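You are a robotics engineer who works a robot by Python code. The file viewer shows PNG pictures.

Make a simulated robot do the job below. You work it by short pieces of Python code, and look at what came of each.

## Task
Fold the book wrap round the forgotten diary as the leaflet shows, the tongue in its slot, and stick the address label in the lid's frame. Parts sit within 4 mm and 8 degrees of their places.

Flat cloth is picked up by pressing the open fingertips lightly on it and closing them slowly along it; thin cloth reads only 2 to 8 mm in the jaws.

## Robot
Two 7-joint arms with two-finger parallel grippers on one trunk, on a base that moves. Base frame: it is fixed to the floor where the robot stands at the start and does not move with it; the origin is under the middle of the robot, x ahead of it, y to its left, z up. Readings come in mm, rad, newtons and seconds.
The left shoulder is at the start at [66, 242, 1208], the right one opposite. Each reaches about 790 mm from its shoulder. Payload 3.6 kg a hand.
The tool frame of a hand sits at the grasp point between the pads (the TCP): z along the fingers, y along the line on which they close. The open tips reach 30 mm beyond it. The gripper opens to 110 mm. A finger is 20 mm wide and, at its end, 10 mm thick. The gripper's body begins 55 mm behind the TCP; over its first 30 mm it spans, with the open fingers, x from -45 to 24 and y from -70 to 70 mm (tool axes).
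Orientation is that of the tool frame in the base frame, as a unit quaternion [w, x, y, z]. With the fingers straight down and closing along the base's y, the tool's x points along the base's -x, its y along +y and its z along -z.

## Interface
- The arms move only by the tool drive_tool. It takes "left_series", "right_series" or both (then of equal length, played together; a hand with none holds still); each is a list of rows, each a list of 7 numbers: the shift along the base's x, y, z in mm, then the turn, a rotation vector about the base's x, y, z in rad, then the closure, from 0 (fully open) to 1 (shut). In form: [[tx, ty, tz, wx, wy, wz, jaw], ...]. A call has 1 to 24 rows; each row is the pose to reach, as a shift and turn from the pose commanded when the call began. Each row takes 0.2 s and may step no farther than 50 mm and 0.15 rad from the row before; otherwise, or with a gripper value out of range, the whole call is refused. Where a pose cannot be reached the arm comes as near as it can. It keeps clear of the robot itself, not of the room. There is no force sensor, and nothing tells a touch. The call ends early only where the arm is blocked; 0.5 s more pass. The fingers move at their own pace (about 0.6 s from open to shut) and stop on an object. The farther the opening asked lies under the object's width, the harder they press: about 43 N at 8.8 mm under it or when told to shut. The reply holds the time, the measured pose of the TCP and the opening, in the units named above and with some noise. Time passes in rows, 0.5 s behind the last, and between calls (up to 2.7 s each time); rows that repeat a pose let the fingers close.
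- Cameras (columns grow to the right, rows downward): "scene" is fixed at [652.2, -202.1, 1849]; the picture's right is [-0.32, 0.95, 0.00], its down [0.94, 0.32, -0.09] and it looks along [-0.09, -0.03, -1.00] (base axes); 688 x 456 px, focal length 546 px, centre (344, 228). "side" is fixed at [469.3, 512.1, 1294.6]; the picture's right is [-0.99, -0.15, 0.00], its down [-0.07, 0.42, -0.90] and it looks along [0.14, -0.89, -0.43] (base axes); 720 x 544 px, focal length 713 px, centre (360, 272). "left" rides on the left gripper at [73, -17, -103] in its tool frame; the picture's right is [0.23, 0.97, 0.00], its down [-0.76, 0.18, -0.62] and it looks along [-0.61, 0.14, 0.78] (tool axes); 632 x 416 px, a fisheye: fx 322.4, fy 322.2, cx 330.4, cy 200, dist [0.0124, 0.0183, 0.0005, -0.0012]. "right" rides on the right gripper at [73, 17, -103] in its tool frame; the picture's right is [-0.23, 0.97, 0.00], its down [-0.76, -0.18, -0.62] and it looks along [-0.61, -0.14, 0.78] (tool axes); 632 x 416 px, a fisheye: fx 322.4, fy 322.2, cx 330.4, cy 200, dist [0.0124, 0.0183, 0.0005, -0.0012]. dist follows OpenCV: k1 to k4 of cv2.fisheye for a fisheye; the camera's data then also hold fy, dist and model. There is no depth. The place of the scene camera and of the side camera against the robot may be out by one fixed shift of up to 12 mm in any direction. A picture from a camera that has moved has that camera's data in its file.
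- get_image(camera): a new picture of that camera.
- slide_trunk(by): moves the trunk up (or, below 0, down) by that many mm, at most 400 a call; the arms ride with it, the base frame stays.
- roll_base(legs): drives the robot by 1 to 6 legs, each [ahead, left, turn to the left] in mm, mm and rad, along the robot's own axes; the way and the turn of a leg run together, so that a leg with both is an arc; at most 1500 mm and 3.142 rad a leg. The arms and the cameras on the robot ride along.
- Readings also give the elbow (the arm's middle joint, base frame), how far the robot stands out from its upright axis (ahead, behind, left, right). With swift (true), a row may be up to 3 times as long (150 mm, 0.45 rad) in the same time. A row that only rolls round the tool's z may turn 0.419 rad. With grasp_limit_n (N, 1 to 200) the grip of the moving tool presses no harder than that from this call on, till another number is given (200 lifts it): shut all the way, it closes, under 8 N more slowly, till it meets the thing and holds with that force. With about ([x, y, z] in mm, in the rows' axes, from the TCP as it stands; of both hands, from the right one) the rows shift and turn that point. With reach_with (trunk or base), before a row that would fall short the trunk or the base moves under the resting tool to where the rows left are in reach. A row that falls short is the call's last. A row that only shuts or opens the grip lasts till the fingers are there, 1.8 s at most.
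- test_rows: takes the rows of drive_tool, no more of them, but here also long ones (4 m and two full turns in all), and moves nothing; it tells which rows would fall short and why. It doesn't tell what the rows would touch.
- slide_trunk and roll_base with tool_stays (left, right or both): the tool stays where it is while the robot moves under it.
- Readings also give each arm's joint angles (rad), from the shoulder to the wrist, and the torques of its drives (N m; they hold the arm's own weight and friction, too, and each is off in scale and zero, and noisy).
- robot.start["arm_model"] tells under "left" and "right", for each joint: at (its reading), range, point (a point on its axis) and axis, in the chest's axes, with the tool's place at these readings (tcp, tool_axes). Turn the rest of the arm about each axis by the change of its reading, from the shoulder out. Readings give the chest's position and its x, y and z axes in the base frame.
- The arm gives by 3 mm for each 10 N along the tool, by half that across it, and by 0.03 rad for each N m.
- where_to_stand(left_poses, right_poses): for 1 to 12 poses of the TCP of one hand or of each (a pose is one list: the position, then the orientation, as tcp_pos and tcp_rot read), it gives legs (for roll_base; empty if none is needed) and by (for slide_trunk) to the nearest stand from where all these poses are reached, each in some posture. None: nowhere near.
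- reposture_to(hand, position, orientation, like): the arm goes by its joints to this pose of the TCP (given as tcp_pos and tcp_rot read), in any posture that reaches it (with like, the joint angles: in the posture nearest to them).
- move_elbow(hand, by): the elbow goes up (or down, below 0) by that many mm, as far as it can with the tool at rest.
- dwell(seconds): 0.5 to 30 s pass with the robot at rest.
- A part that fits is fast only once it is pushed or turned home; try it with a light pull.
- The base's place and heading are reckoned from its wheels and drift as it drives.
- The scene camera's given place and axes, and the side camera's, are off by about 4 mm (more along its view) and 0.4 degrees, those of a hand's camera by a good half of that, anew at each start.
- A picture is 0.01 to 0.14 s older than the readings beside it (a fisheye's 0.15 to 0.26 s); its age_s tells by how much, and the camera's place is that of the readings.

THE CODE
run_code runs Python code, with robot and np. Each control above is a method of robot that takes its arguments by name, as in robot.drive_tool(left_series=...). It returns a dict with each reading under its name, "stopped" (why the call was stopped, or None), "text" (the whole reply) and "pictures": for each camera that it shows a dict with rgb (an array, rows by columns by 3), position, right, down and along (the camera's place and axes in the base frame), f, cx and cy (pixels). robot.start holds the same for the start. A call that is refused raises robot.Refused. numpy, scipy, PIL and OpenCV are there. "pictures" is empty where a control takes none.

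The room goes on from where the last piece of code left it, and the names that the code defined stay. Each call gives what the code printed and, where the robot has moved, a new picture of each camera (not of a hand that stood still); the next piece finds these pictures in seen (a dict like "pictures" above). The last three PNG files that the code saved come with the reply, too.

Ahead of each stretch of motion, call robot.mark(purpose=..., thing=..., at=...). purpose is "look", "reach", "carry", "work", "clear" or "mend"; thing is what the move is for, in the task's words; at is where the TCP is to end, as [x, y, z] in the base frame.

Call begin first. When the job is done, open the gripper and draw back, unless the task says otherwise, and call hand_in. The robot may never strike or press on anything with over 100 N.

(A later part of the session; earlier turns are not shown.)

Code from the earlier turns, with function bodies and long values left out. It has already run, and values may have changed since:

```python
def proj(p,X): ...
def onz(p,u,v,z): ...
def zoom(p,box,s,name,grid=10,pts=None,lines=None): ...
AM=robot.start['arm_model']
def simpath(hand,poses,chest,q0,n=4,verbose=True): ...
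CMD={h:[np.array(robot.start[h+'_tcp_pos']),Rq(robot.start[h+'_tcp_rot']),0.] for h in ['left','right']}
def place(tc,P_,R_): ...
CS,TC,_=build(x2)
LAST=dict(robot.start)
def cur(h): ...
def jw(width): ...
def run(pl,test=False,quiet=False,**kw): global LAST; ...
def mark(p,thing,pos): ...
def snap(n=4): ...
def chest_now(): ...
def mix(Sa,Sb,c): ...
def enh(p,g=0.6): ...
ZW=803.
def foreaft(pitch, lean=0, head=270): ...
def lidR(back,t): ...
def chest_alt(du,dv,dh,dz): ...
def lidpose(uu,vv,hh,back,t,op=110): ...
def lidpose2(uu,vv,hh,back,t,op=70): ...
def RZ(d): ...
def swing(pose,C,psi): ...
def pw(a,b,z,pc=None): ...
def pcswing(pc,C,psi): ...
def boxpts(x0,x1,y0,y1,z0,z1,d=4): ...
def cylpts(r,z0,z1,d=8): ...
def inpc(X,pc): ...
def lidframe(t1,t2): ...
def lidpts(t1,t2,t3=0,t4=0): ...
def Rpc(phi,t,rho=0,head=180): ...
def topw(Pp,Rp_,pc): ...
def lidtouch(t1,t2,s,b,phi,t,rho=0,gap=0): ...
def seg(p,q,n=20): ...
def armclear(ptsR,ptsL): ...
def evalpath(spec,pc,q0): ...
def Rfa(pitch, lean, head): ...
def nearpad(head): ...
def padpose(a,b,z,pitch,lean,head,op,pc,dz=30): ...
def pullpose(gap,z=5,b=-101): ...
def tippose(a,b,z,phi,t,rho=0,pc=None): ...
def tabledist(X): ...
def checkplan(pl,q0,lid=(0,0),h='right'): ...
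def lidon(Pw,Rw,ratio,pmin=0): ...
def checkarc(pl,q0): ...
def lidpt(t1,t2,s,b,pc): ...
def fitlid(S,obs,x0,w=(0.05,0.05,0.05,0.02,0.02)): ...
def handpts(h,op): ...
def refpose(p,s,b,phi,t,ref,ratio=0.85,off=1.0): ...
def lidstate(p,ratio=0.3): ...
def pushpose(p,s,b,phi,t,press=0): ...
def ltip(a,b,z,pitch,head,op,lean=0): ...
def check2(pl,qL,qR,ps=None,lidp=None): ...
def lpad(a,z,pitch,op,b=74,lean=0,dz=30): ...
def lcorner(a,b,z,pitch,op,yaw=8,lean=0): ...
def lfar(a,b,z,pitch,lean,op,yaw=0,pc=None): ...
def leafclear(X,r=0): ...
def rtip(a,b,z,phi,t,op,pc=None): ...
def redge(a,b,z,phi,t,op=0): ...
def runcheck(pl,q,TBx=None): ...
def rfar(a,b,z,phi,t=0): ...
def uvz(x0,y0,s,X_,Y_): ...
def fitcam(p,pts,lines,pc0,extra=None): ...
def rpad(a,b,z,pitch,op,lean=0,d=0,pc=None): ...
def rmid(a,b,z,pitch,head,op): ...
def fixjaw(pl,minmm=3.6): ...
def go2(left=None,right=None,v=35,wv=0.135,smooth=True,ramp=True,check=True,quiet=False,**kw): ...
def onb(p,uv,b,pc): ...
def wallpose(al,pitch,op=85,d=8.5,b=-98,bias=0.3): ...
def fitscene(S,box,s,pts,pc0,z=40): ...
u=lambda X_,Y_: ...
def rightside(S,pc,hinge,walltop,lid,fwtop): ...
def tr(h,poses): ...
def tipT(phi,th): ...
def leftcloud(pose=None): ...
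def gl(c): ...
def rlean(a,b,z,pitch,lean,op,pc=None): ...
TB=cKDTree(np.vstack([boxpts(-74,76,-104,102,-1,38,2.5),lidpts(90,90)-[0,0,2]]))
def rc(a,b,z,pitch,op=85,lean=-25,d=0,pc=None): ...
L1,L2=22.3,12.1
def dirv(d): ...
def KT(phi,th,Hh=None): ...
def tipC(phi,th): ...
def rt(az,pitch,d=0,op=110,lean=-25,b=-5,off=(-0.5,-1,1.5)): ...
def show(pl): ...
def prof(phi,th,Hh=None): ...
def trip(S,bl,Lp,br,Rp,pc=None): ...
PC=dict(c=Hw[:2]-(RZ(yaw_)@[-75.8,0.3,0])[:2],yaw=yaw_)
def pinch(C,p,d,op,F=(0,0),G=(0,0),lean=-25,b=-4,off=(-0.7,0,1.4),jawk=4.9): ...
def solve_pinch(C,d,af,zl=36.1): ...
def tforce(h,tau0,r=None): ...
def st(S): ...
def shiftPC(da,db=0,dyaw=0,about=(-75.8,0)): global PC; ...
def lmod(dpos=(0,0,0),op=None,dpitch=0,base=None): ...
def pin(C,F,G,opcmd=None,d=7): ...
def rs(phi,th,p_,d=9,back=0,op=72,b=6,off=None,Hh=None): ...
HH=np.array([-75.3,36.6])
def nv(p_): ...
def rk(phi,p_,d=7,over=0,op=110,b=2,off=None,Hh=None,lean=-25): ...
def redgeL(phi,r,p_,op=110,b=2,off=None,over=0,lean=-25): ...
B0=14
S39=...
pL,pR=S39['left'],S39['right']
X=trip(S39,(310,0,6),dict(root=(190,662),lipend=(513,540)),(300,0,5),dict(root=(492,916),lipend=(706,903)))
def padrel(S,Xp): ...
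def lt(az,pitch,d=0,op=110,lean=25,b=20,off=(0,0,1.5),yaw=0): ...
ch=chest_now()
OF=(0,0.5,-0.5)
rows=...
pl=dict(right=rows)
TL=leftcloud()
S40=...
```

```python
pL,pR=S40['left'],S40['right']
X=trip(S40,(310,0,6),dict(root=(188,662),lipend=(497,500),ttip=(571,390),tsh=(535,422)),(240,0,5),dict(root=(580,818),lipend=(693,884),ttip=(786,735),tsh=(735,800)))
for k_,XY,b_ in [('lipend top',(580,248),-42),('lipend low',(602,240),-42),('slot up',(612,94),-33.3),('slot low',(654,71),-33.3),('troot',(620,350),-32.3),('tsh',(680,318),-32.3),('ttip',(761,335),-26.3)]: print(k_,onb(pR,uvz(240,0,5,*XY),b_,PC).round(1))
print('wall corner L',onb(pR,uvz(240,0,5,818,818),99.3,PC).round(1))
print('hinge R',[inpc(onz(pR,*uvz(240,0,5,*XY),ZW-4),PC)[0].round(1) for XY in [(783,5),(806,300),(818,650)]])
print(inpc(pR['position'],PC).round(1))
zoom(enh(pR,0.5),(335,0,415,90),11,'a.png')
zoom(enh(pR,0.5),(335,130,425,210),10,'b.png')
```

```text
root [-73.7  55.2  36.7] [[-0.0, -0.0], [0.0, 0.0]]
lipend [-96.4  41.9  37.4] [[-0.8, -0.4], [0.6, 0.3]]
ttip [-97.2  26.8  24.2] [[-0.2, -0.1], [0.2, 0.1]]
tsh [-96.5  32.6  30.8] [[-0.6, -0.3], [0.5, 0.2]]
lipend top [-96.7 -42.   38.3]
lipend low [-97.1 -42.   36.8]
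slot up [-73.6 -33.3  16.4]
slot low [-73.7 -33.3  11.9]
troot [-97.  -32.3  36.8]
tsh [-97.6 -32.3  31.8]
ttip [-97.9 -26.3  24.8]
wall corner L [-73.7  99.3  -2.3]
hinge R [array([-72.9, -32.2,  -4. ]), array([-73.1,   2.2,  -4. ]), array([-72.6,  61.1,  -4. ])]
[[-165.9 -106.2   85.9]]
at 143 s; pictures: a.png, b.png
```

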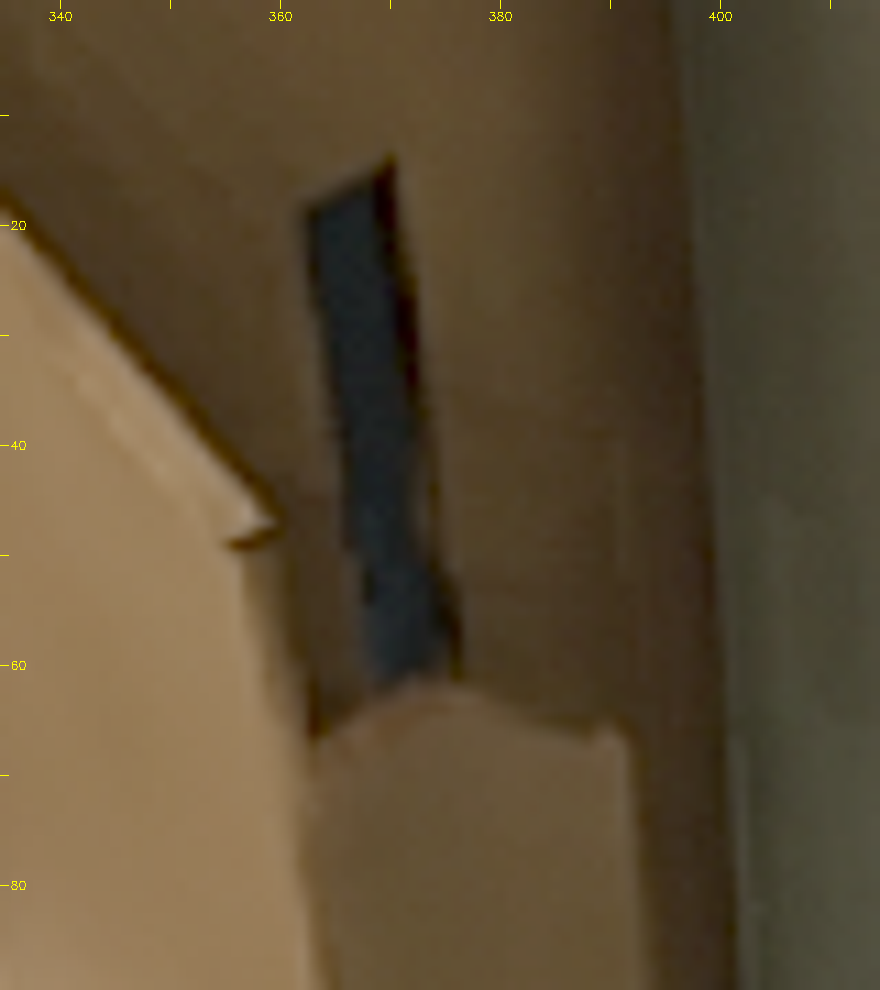

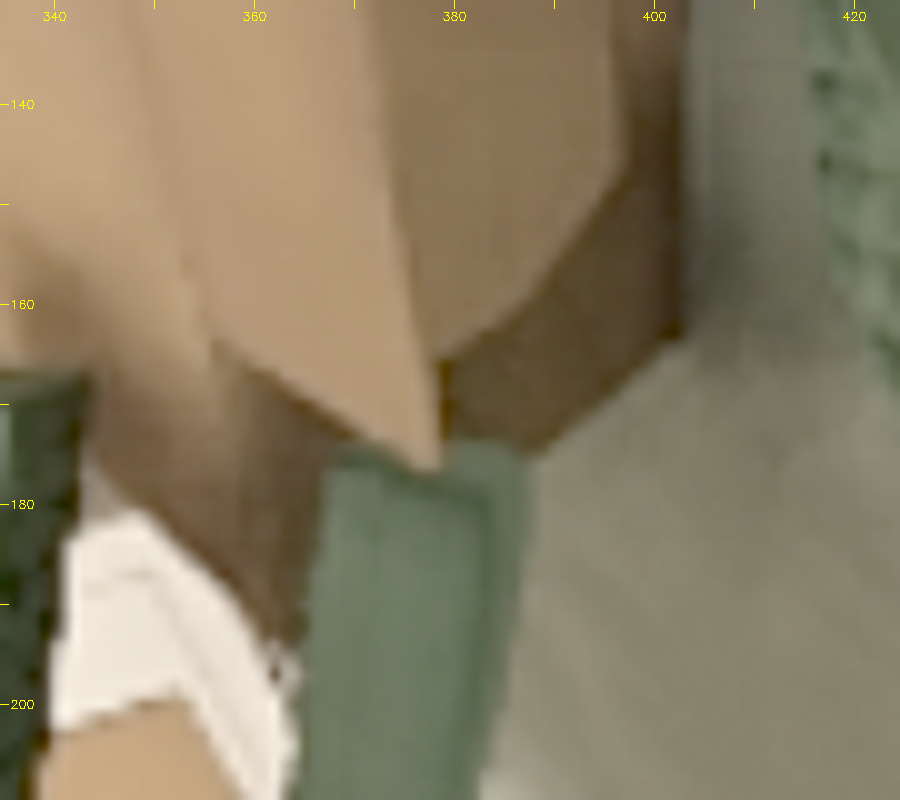

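```python
HH=np.array([-74.4,36.4])
def hidden(cam,Xp,phi,th,Hh):
    K,T=KT(phi,th,Hh); out=False
    for A,Bq,wf in [(Hh,K,lambda s:55-13*s),(K,T,lambda s:min(32.3,32.3-(s*12.1-5.4)*0.9))]:
        d=np.array(Xp)-cam; M_=np.array([[d[0],-(Bq-A)[0]],[d[2],-(Bq-A)[1]]]); t,s=np.linalg.solve(M_,A-cam[[0,2]])
        if 0<t<0.985 and -0.03<s<1.04 and abs(cam[1]+t*d[1])<wf(s): out=True
    return out
for p_ in (35,45,55):
  for ln in (-25,-35,-45):
    k_=redgeL(56,19,p_,op=60,b=16,lean=ln,off=(0,0,0)); c_=place(TC['right'],k_[0],k_[1]); cam=inpc(c_['position'],PC)[0]; Hh=HH+[0,3]; K,T=KT(56,90,Hh)
    pts=[(T[0]-.5,-26.3,T[1]-.7),(-73.6,-33.3,16.4),(-73.6,-33.3,11.9),(-73.6,-26,11.9),(-73.6,-26,16.4)]
    F,B=handpts('right',60)
    print(p_,ln,cam.round(0),[int(not hidden(cam,q_,56,90,Hh)) for q_ in pts],proj(c_,np.array([pw(*q_) for q_ in pts[:3]])).round(0).tolist(),'table %.0f'%tabledist(k_[0]+B@k_[1].T),'box %.0f'%TB.query(inpc(k_[0]+B@k_[1].T,PC))[0].min(),'L %.0f'%TL.query(k_[0]+np.vstack([F,B])@k_[1].T)[0].min())
```

```text
35 -25 [-127.  -98.  103.] [0, 0, 0, 0, 0] [[371.0, 34.0], [355.0, 21.0], [361.0, 15.0]] table 57 box 42 L 32
35 -35 [-115. -112.   85.] [0, 1, 1, 0, 0] [[374.0, 43.0], [359.0, 32.0], [364.0, 23.0]] table 49 box 38 L 35
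35 -45 [-102. -123.   66.] [1, 1, 1, 1, 1] [[378.0, 56.0], [363.0, 48.0], [369.0, 37.0]] table 40 box 32 L 38
45 -25 [-141.  -98.   94.] [0, 0, 0, 0, 0] [[376.0, 32.0], [360.0, 18.0], [368.0, 13.0]] table 44 box 41 L 31
45 -35 [-126. -112.   79.] [0, 1, 1, 0, 0] [[379.0, 41.0], [364.0, 29.0], [371.0, 21.0]] table 37 box 36 L 34
45 -45 [-109. -123.   63.] [1, 1, 1, 1, 1] [[384.0, 54.0], [369.0, 44.0], [376.0, 35.0]] table 29 box 33 L 37
55 -25 [-153.  -98.   83.] [0, 0, 0, 0, 0] [[381.0, 32.0], [366.0, 16.0], [375.0, 11.0]] table 31 box 40 L 31
55 -35 [-135. -112.   71.] [0, 1, 1, 0, 0] [[385.0, 40.0], [370.0, 26.0], [379.0, 19.0]] table 25 box 35 L 34
55 -45 [-116. -123.   58.] [1, 1, 1, 1, 1] [[390.0, 53.0], [375.0, 41.0], [384.0, 33.0]] table 18 box 34 L 37
at 143 s; pictures: none, as the robot has not moved
```

```python
B0=16; OD=(0,0.5,0.3)
def rE(phi,p_=38,r=18.5,Hh=None,op=60,lean=-45,off=None,over=0,b=None):
    Hh=HH if Hh is None else Hh
    return rt(Hh+r*dirv(phi)+(0.9-over)*dirv(phi-90),p_,0,op=op,b=B0 if b is None else b,off=off or OD,lean=lean)
rows=[rt((-106,24),51,0,op=72,b=11,off=OF,lean=-28),rt((-107,35),45,0,op=60,b=13,off=OF,lean=-32),rt((-102,44),39,0,op=60,b=15,off=OF,lean=-36),rt((-94,43),34,0,op=60,b=B0,off=OD,lean=-40),
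      rE(10,31,lean=-44),rE(28,32),rE(41,35),rE(48,38),rE(50,38),rE(50,38),rE(50,38,Hh=HH+[0,0.7]),rE(50,38,Hh=HH+[0,3])]
L0=(*cur('left'),CMD['left'][2]); o0=110*(1-L0[2]); print(inpc(L0[0]+L0[1]@[-10,-o0/2,30],PC).round(1),o0)
Lr=[L0]*7+[lmod((-0.3,0,0),o0+3.3),lmod((-0.4,0,0),o0+6.6),lmod((-0.6,0.6,5.5),o0+6.6),lmod((-0.8,1.2,11),o0+6.6),lmod((-0.9,1.6,14.6),o0+6.6)]
pl=dict(right=rows,left=Lr); show(pl)
if run(pl,test=True):
    mark('work','lip and tongue of the book wrap',rows[-1][0]); run(pl)
    S41=snap(8); st(S41)
    zoom(enh(S41['right'],0.55),(260,0,480,220),5,'a.png')
    zoom(enh(S41['left'],0.7),(290,0,450,220),5,'b.png')
    zoom(enh(S41['right'],0.45),(320,0,420,100),10,'c.png')
```

```text
[[-58.   78.7  19.5]] 17.7
op 72 corner [-105.5   10.5   24.1] pitch 51.0 D 29.1 far [-60.1  10.5  80. ] low 16.7 body 49 L 46
op 60 corner [-106.5   12.5   35. ] pitch 45.0 D 23.7 far [-64.1  12.5  77.4] low 28.3 body 60 L 50
op 60 corner [-101.6   14.5   44. ] pitch 39.0 D 16.4 far [-54.9  14.5  81.7] low 38.0 body 69 L 52
op 60 corner [-93.6  15.5  42.1] pitch 34.0 D 12.7 far [-43.9  15.5  75.7] low 36.8 body 68 L 49
op 60 corner [-92.4  15.5  33.2] pitch 31.0 D 17.1 far [-41.   15.5  64.1] low 28.3 body 58 L 46
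op 60 corner [-90.8  15.5  27.6] pitch 32.0 D 18.6 far [-39.9  15.5  59.4] low 22.6 body 50 L 43
op 60 corner [-88.6  15.5  24.1] pitch 35.0 D 18.7 far [-39.4  15.5  58.5] low 18.6 body 43 L 41
op 60 corner [-87.   15.5  22.4] pitch 38.0 D 18.6 far [-39.7  15.5  59.3] low 16.6 body 38 L 39
op 60 corner [-86.6  15.5  22. ] pitch 38.0 D 18.5 far [-39.3  15.5  58.9] low 16.1 body 38 L 39
op 60 corner [-86.6  15.5  22. ] pitch 38.0 D 18.5 far [-39.3  15.5  58.9] low 16.1 body 38 L 39
op 60 corner [-86.6  15.5  22.7] pitch 38.0 D 18.0 far [-39.3  15.5  59.6] low 16.8 body 39 L 39
op 60 corner [-86.6  15.5  25. ] pitch 38.0 D 16.6 far [-39.3  15.5  61.9] low 19.1 body 41 L 40
test 12 rows: every row is in reach
NOTE ["left joints allow a turn about the tool's z of: [2.967, -4.363]", "right joints allow a turn about the tool's z of: [4.189, -4.538]"]
t 145.6 stopped None base [138.5, -77.2, -0.498] chest [180.2, -98.7, 1210.6] out [489.0, 301.0, 403.0, 563.0]
left tcp [-143.88  113.    861.4 ] meas-cmd [-0.19  1.12  5.03] rot(mrad) [-12.18 -19.47   3.13] w 24.5 elbow [-214.  534. 1020.]
    q [0.986, 0.421, -1.433, 1.785, -2.712, 0.874, -0.737] tau [12.3, -1.86, 7.3, 4.26, -0.06, -0.55, -0.08]
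right tcp [-170.59   26.62  869.5 ] meas-cmd [-0.07 -0.08  0.79] rot(mrad) [4.79 3.85 3.93] w 59.7 elbow [-487. -267. 1067.]
    q [0.803, 1.03, -1.344, 2.061, 0.559, -0.428, -0.185] tau [11.83, 5.01, 8.2, 1.89, -0.61, 0.02, -0.04]
R near [-86.6  16.1  25.3] far [-39.4  16.1  61.9] pitch 37.7 op 59.7
L far [-58.9  81.   40.4] near [-79.3  81.8  27. ]
at 146 s; pictures: scene, right, left, side, a.png, b.png, c.png
```

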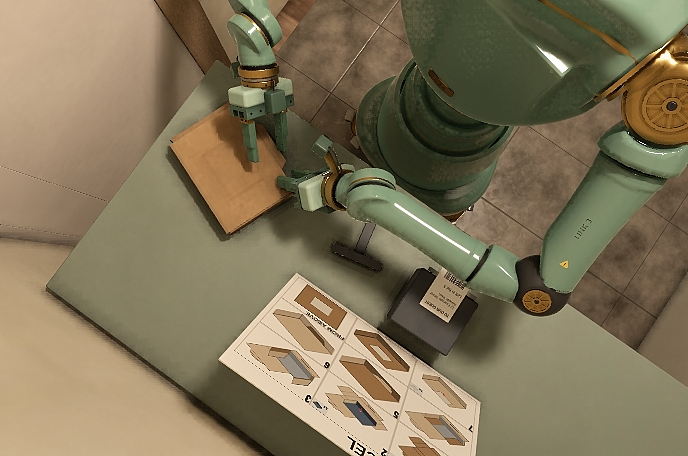

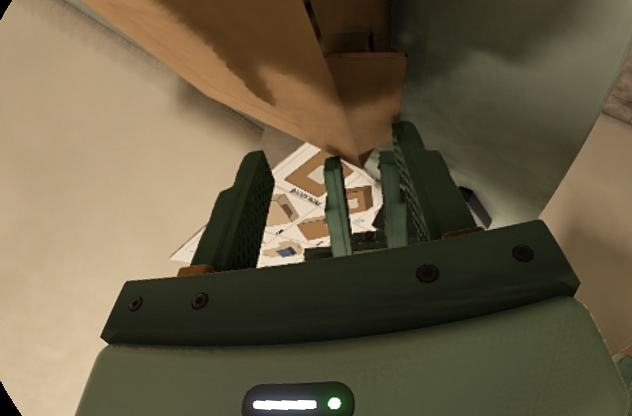

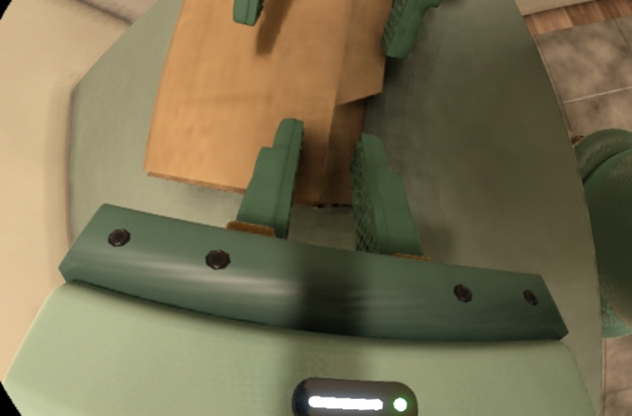

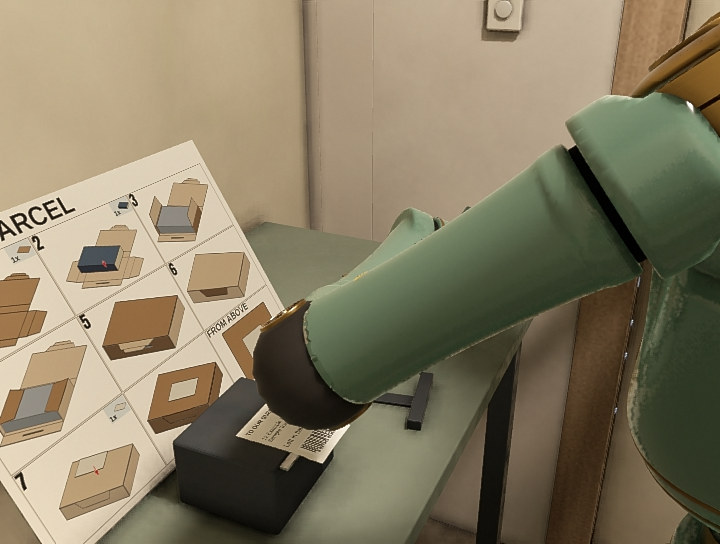

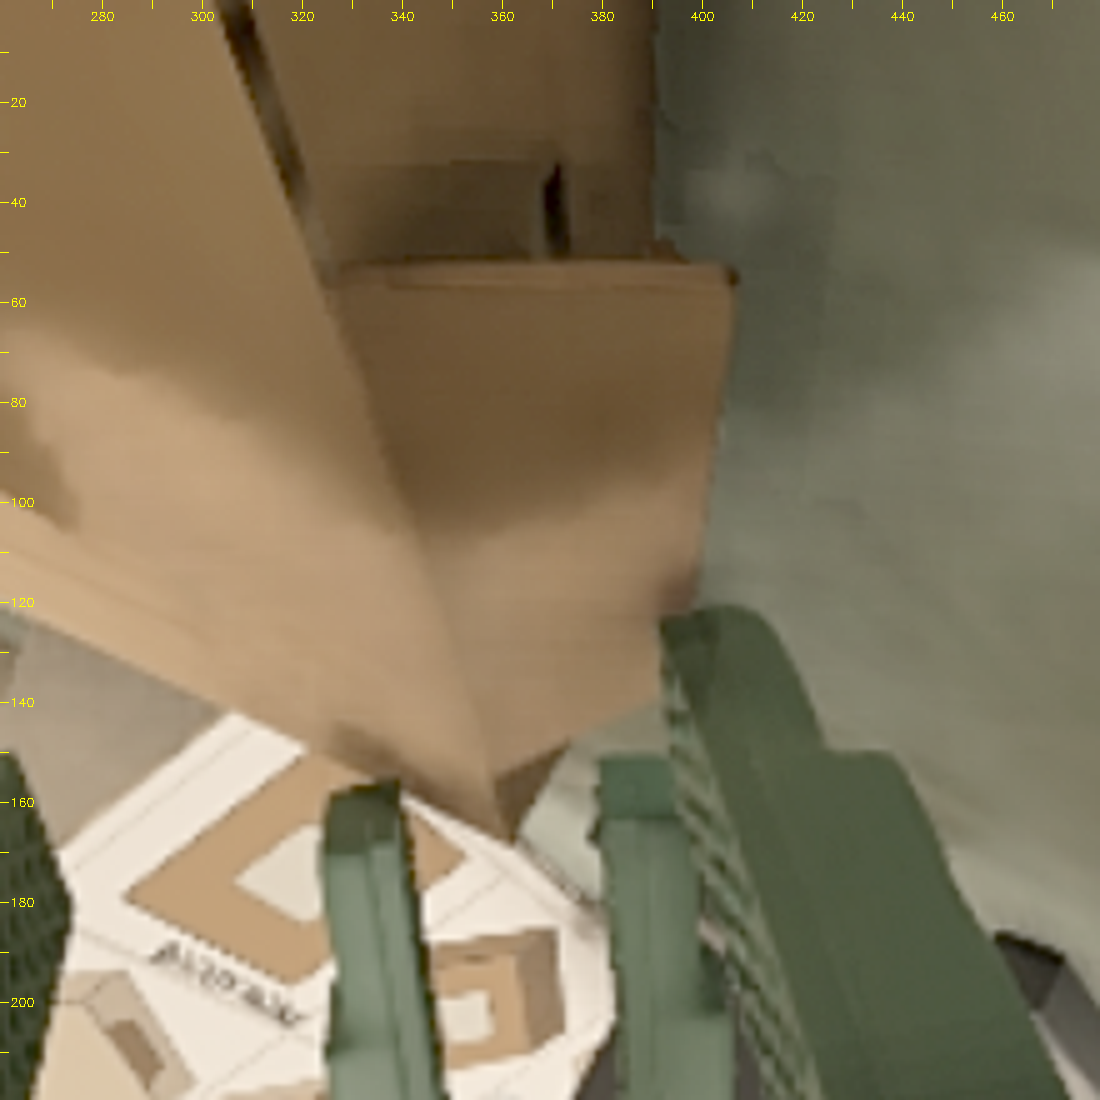

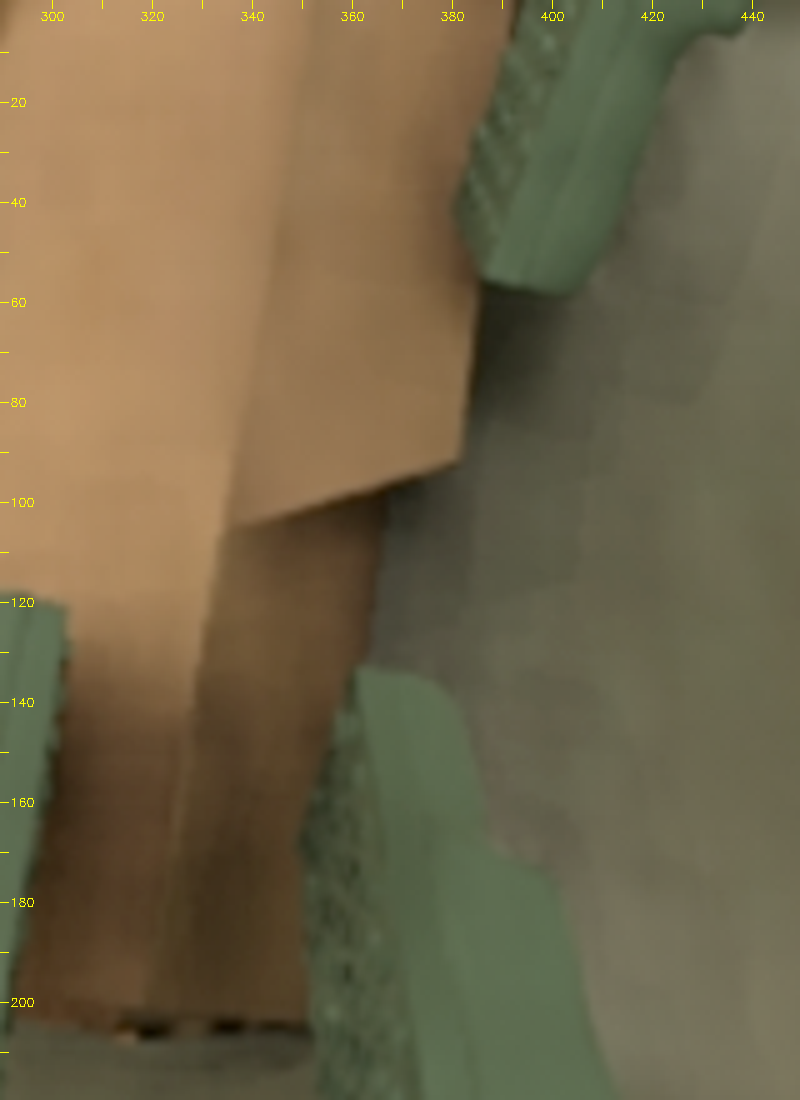

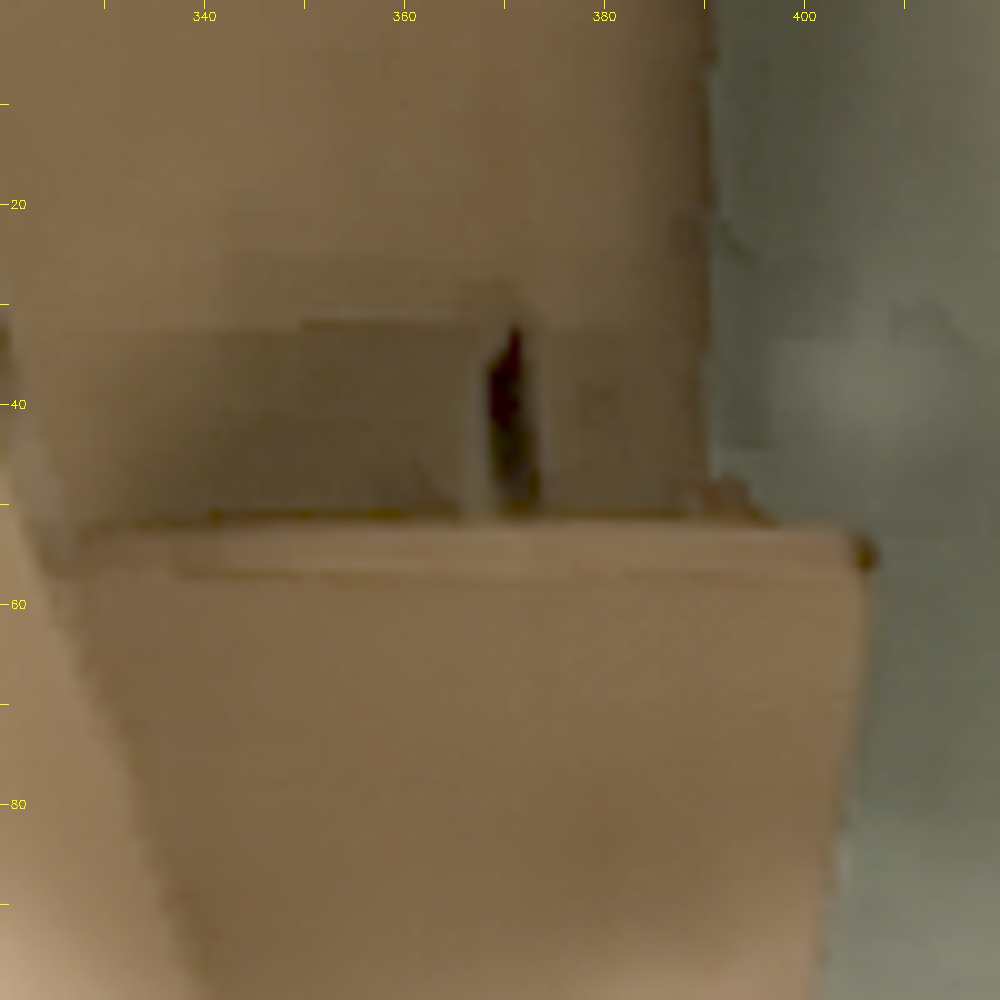

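```python
pL,pR=S41['left'],S41['right']
def meas_front(S,root,lipend,slotlow,slotup=None,sh=None,tip=None,box=(320,0,10),th=90):
    p=S['right']; g=lambda XY,b_:onb(p,uvz(*box,*XY),b_,PC)[[0,2]]
    r,k,sl=g(root,-55),g(lipend,-42),g(slotlow,-33.3)
    ph=np.degrees(np.arctan2(r[1]-k[1],r[0]-k[0])); K=k-0.9*dirv(ph-90)
    print('root',r.round(1),'lipend',k.round(1),'len %.1f phi %.1f'%(np.linalg.norm(r-k),ph),'K',K.round(1),'H',(K-L1*dirv(ph)).round(1),'slot low',sl.round(1),'slot up',None if slotup is None else g(slotup,-33.3).round(1))
    if sh: print('shoulder',g(sh,-32.3).round(1),'model',(K+5.4*dirv(ph+th)+0.9*dirv(ph+th-90)).round(1))
    if tip: print('tip seen',g(tip,-26.3).round(1))
    print('tip outer (model)',(K+12.4*dirv(ph+th)+0.7*dirv(ph+th-90)).round(1)); return K,ph,sl
meas_front(S41,(45,577),(868,577),(517,322),(472,372),sh=(742,482))
X=trip(S41,(290,0,5),dict(root=(228,528),lipend=(460,460)),(260,0,5),dict(root=(495,782),lipend=(660,700)))
print('hinge R',[inpc(onz(pR,*uvz(320,0,10,*XY),ZW-3.5),PC)[0].round(1) for XY in [(712,20),(710,440)]],'L',[inpc(onz(pL,*uvz(290,0,5,*XY),ZW-3.5),PC)[0].round(1) for XY in [(390,500),(368,660)]])
print('lid edge L',[inpc(onz(pL,*uvz(290,0,5,*XY),ZW+40),PC)[0].round(1) for XY in [(222,540),(175,830)]])
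print(inpc(pR['position'],PC).round(1))
def slotl(a=-73.6,z0=11.9,z1=16.4): return [[pw(a,-33.3,z0),pw(a,33.3,z0),pw(a,33.3,z1),pw(a,-33.3,z1),pw(a,-33.3,z0)]]
zoom(enh(pR,0.45),(310,10,430,170),6.5,'a.png',lines=prof(48,90,HH+[0.8,3.3])+slotl(-73.2))
```

```text
root [-74.5  39.3] lipend [-89.8  23.6] len 21.9 phi 45.8 K [-89.1  23. ] H [-73.5  39. ] slot low [-74.1  14.7] slot up [-73.7  17.1]
shoulder [-82.9  16.7] model [-85.9  18.6]
tip outer (model) [-80.7  13.9]
root [-74.1  54.4  38.8] [[1.2, 0.3], [-1.0, 0.0]]
lipend [-89.   41.9  24.5] [[-2.0, -0.3], [1.8, 0.3]]
hinge R [array([-72.9, -28.7,  -3.5]), array([-73.1,  -0.1,  -3.5])] L [array([-72.4,  37.3,  -3.5]), array([-72.5,  57. ,  -3.5])]
lid edge L [array([-73.6,  55.8,  40. ]), array([-73.4,  83. ,  40. ])]
[[-104.7 -122.8   69.5]]
at 146 s; pictures: a.png
```

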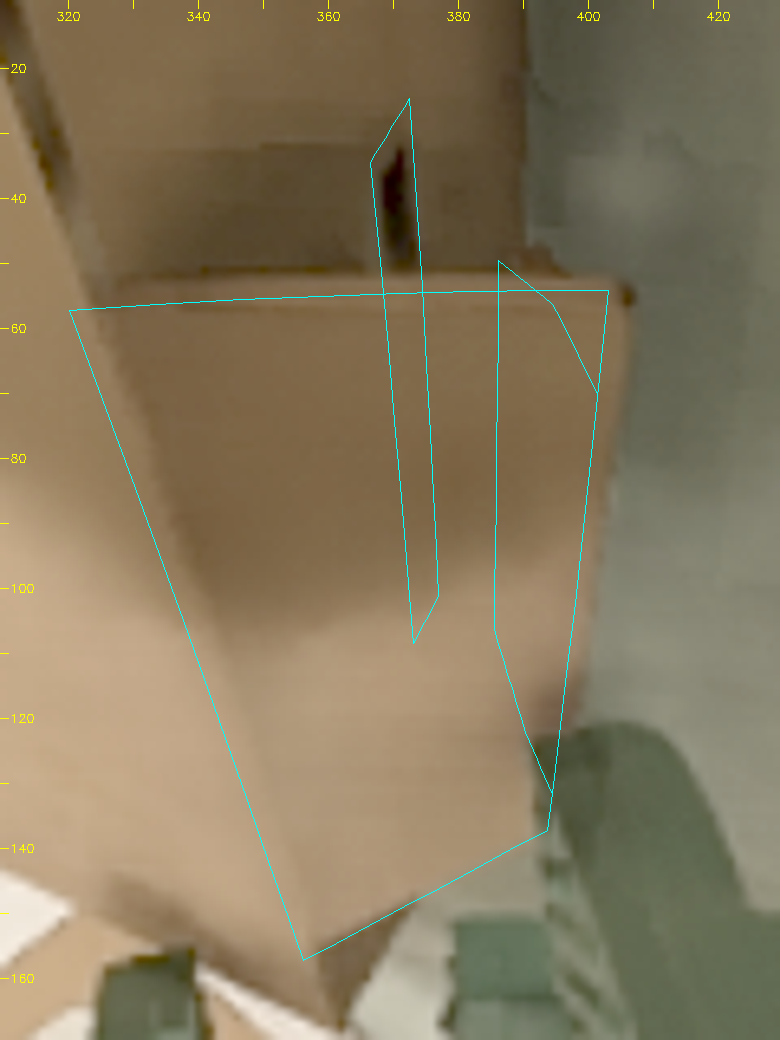

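```python
def avg(cam,n=24): return np.mean([robot.get_image(camera=cam)['pictures'][cam]['rgb'].astype(float) for _ in range(n)],0)
def stretch(A,box,s,name,lo=None,hi=None):
    x0,y0,x1,y1=box; c=A[y0:y1,x0:x1]; lo=np.percentile(c,0.5) if lo is None else lo; hi=np.percentile(c,99.5) if hi is None else hi
    zoom((np.clip((A-lo)/(hi-lo),0,1)*255).astype('uint8'),box,s,name)
AR=avg('right'); AL=avg('left')
stretch(AR,(350,10,410,65),16,'a.png',0,70)
stretch(AL,(305,130,365,215),12,'b.png')
stretch(AR,(290,0,350,65),14,'c.png')
print('tip',onb(pR,uvz(320,0,10,742,482),-26.3,PC).round(1),onb(pR,uvz(320,0,10,695,482),-26.3,PC).round(1))
```

```text
tip [-81.5 -26.3  13.2] [-80.1 -26.3  13.9]
at 146 s; pictures: a.png, b.png, c.png
```

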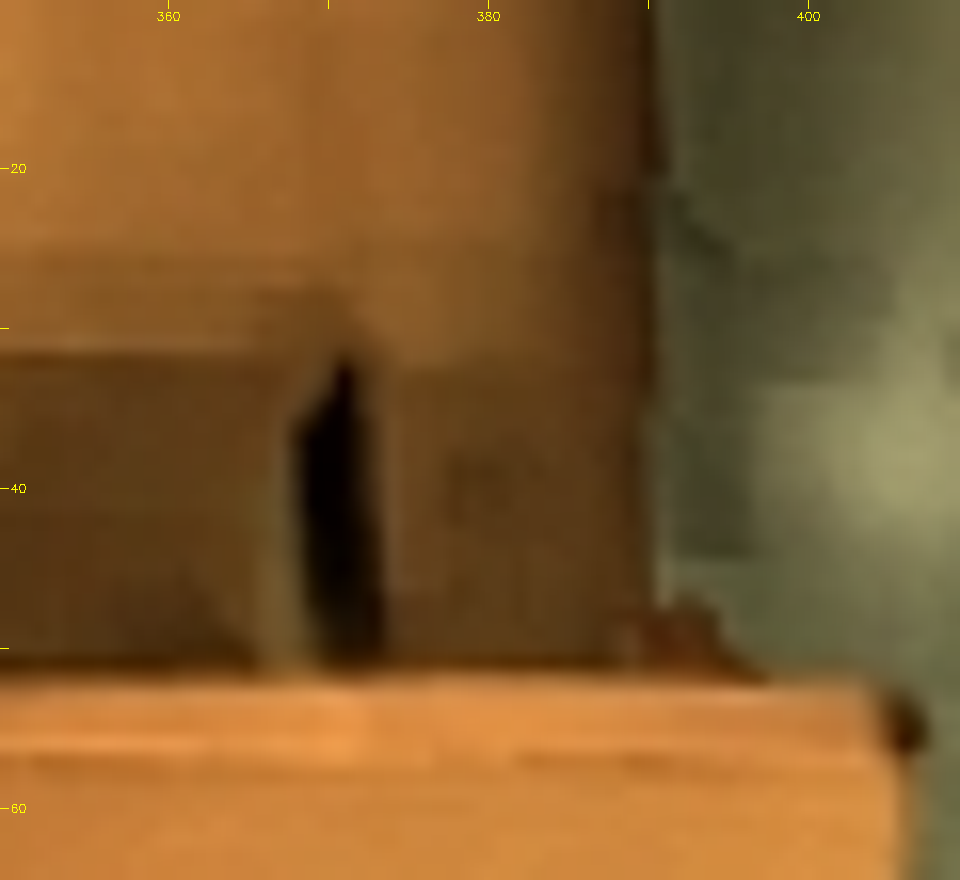

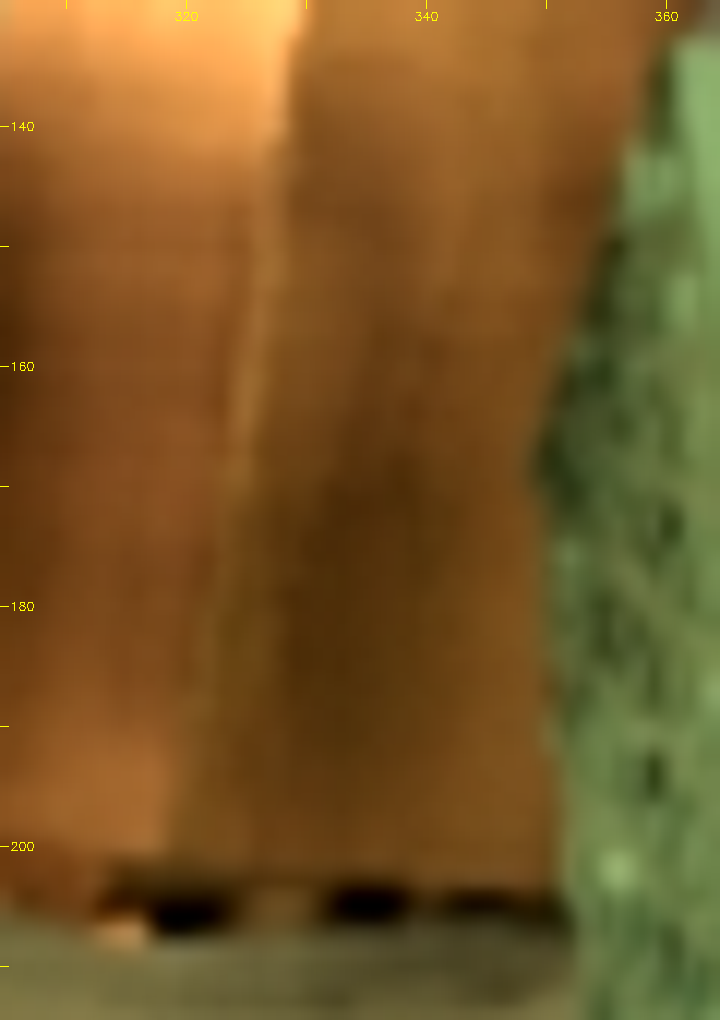

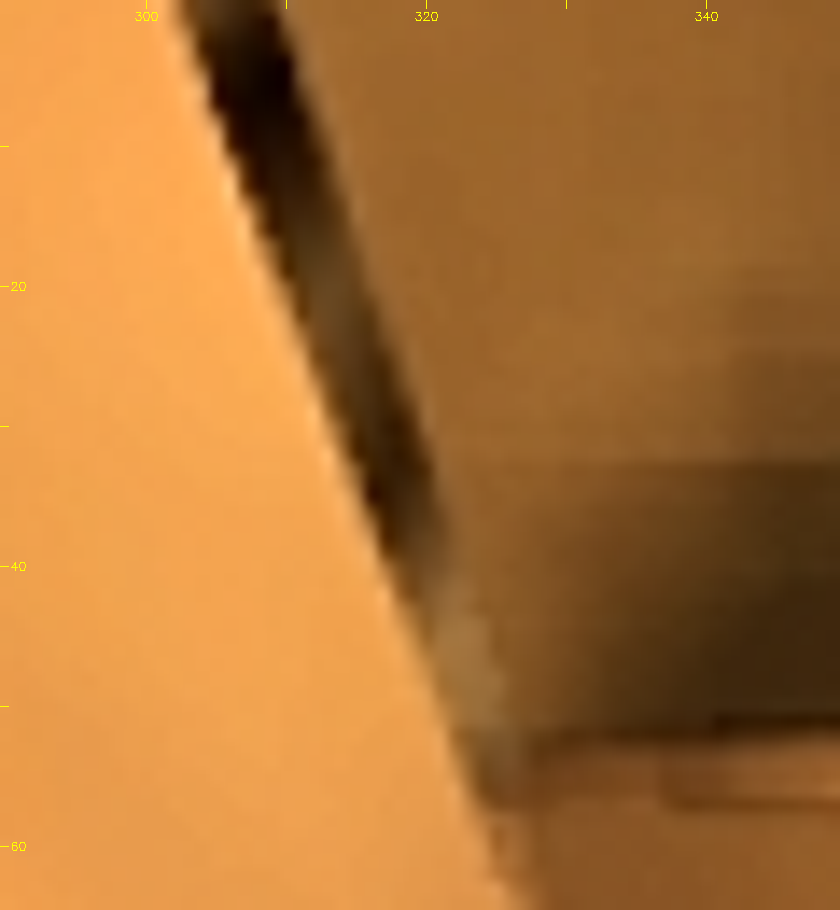

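```python
H2=np.array([-73.7,39.0])
rows=[rE(49,Hh=H2+[0,1.8]),rE(51.5,Hh=H2+[0,3.7]),rE(53,Hh=H2+[0,3.7])]
Lr=[lmod((0,0,2.0)),lmod((0,0,3.7)),lmod((0,0,3.7))]
pl=dict(right=rows,left=Lr)
mark('work','lip and tongue of the book wrap',rows[-1][0]); run(pl)
S42=snap(8); st(S42); AR=avg('right',16)
stretch(AR,(310,10,420,75),10,'a.png',0,110)
stretch(AR,(350,10,410,65),16,'b.png',0,70)
zoom(enh(S42['left'],0.7),(290,0,450,220),5,'c.png')
```

```text
NOTE ["left joints allow a turn about the tool's z of: [2.967, -4.363]", "right joints allow a turn about the tool's z of: [4.189, -4.538]"]
t 146.6 stopped None base [138.5, -77.2, -0.498] chest [179.8, -98.7, 1210.7] out [491.0, 301.0, 403.0, 563.0]
left tcp [-144.08  111.9   864.7 ] meas-cmd [-0.39  0.02  4.63] rot(mrad) [-10.54 -16.82   6.29] w 24.5 elbow [-213.  532. 1019.]
    q [0.993, 0.421, -1.431, 1.792, -2.707, 0.885, -0.738] tau [11.49, -1.36, 6.79, 4.3, -0.09, -0.73, -0.05]
right tcp [-168.84   24.94  870.9 ] meas-cmd [ 0.33 -1.25 -0.47] rot(mrad) [1.21 2.21 1.88] w 59.6 elbow [-487. -262. 1069.]
    q [0.812, 1.03, -1.347, 2.063, 0.567, -0.433, -0.185] tau [12.25, 4.41, 8.29, 1.87, -0.39, 0.23, -0.01]
R near [-84.   15.1  27.1] far [-37.   15.2  63.7] pitch 37.8 op 59.6
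L far [-58.4  80.4  43.1] near [-78.9  81.2  29.8]
at 147 s; pictures: scene, left, side, a.png, b.png, c.png
```

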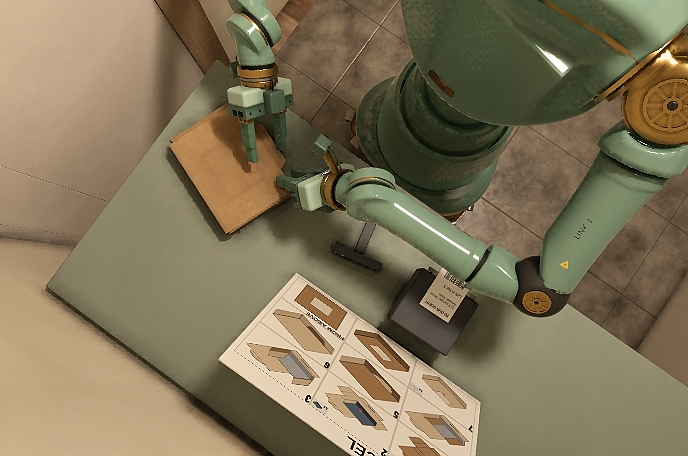

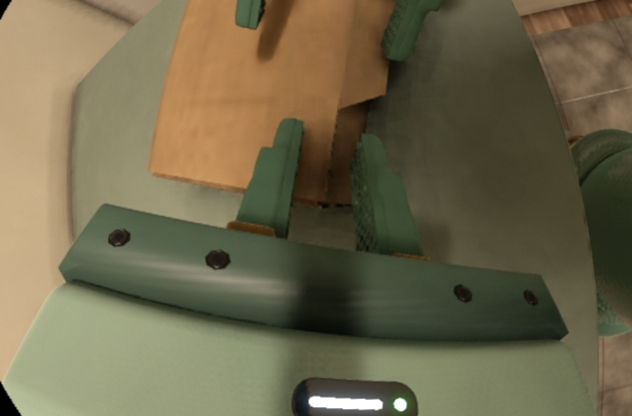

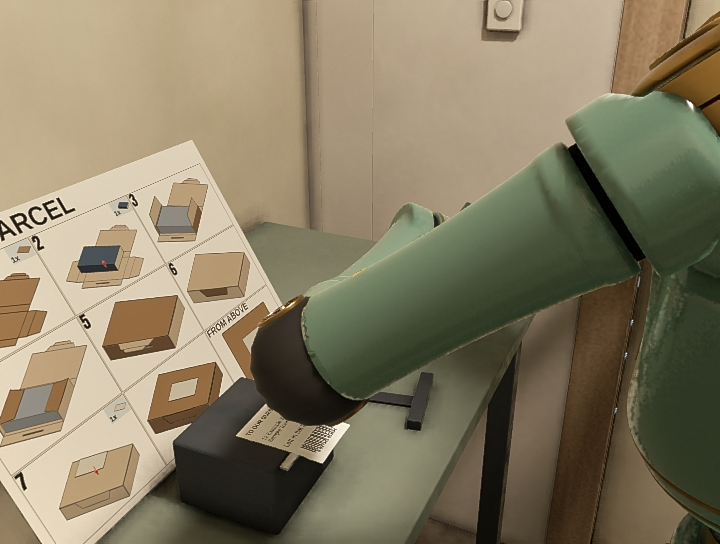

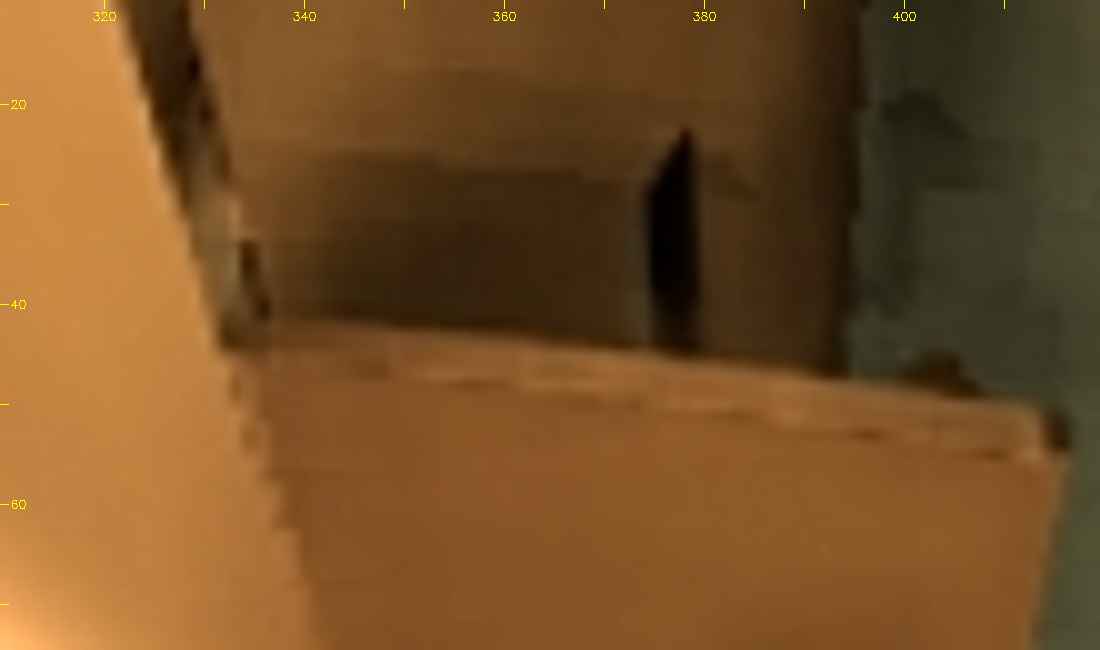

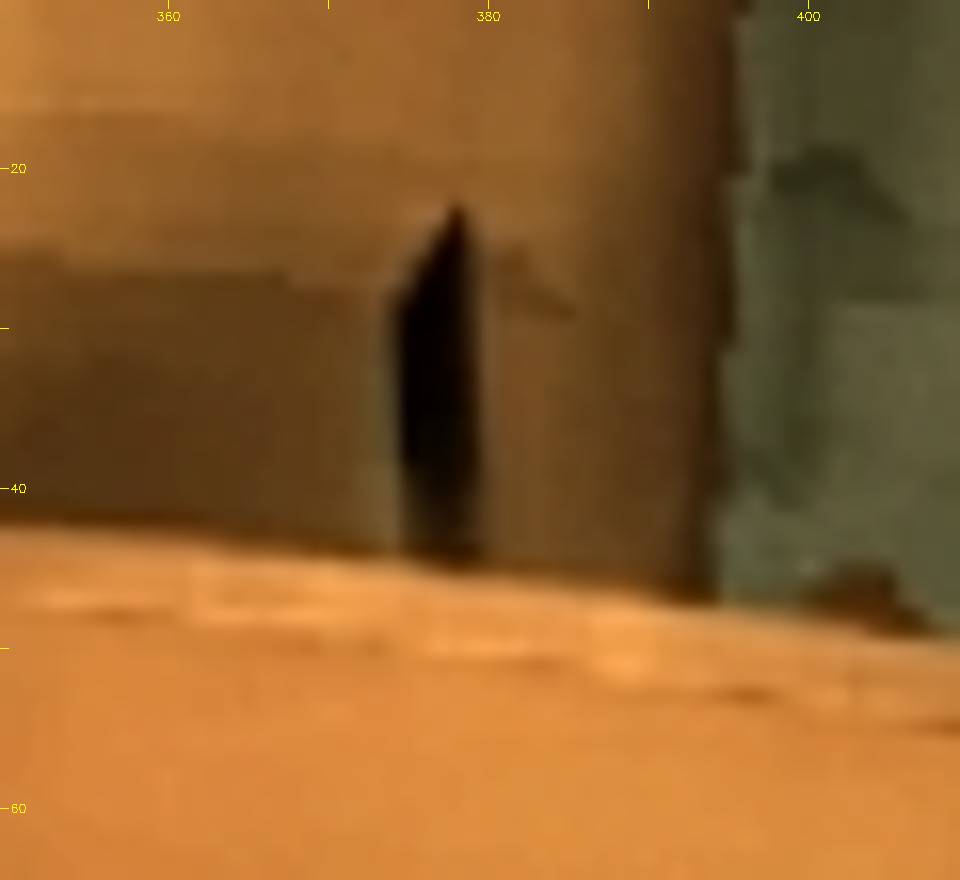

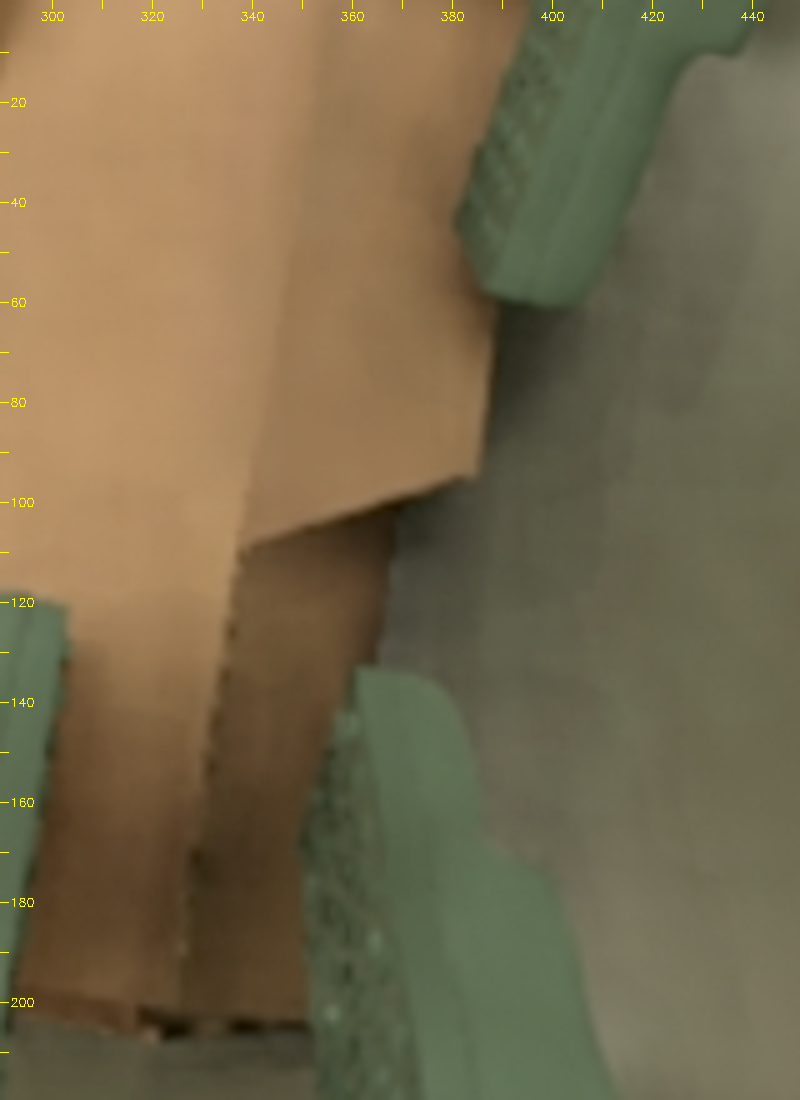

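```python
pL,pR=S42['left'],S42['right']
meas_front(S42,(222,350),(1070,458),(688,122),tip=(958,352),box=(310,10,10),th=86)
X=trip(S42,(290,0,5),dict(root=(240,550),lipend=(480,475)),(0,0,1),{'root':(0,0),'lipend':(0,0)}) if False else None
print('hinge R',[inpc(onz(pR,*uvz(310,10,10,*XY),ZW-1.5),PC)[0].round(1) for XY in [(862,20),(850,350)]],'L',[inpc(onz(pL,*uvz(290,0,5,*XY),ZW-2),PC)[0].round(1) for XY in [(400,510),(378,660)]])
print('lid edge L',[inpc(onz(pL,*uvz(290,0,5,*XY),ZW+42.5),PC)[0].round(1) for XY in [(238,550),(185,880)]])
print(inpc(pR['position'],PC).round(1))
zoom(mix(S41,S42,'left'),(130,0,460,250),3,'a.png')
zoom(mix(S41,S42,'scene'),(155,85,310,250),6,'b.png')
zoom(enh(pR,0.55),(260,0,480,220),5,'c.png')
```

```text
root [-71.7  36.9] lipend [-89.5  23.1] len 22.6 phi 37.7 K [-89.   22.4] H [-71.3  36. ] slot low [-71.6  11.3] slot up None
tip seen [-81.9  11.6]
tip outer (model) [-82.7  11.7]
hinge R [array([-72.5, -25. ,  -1.5]), array([-72.5,  -1.9,  -1.5])] L [array([-73. ,  37.6,  -2. ]), array([-72.9,  56.1,  -2. ])]
lid edge L [array([-74.8,  56.1,  42.5]), array([-74.7,  86.8,  42.5])]
[[-102.5 -123.6   71.6]]
at 147 s; pictures: a.png, b.png, c.png
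```

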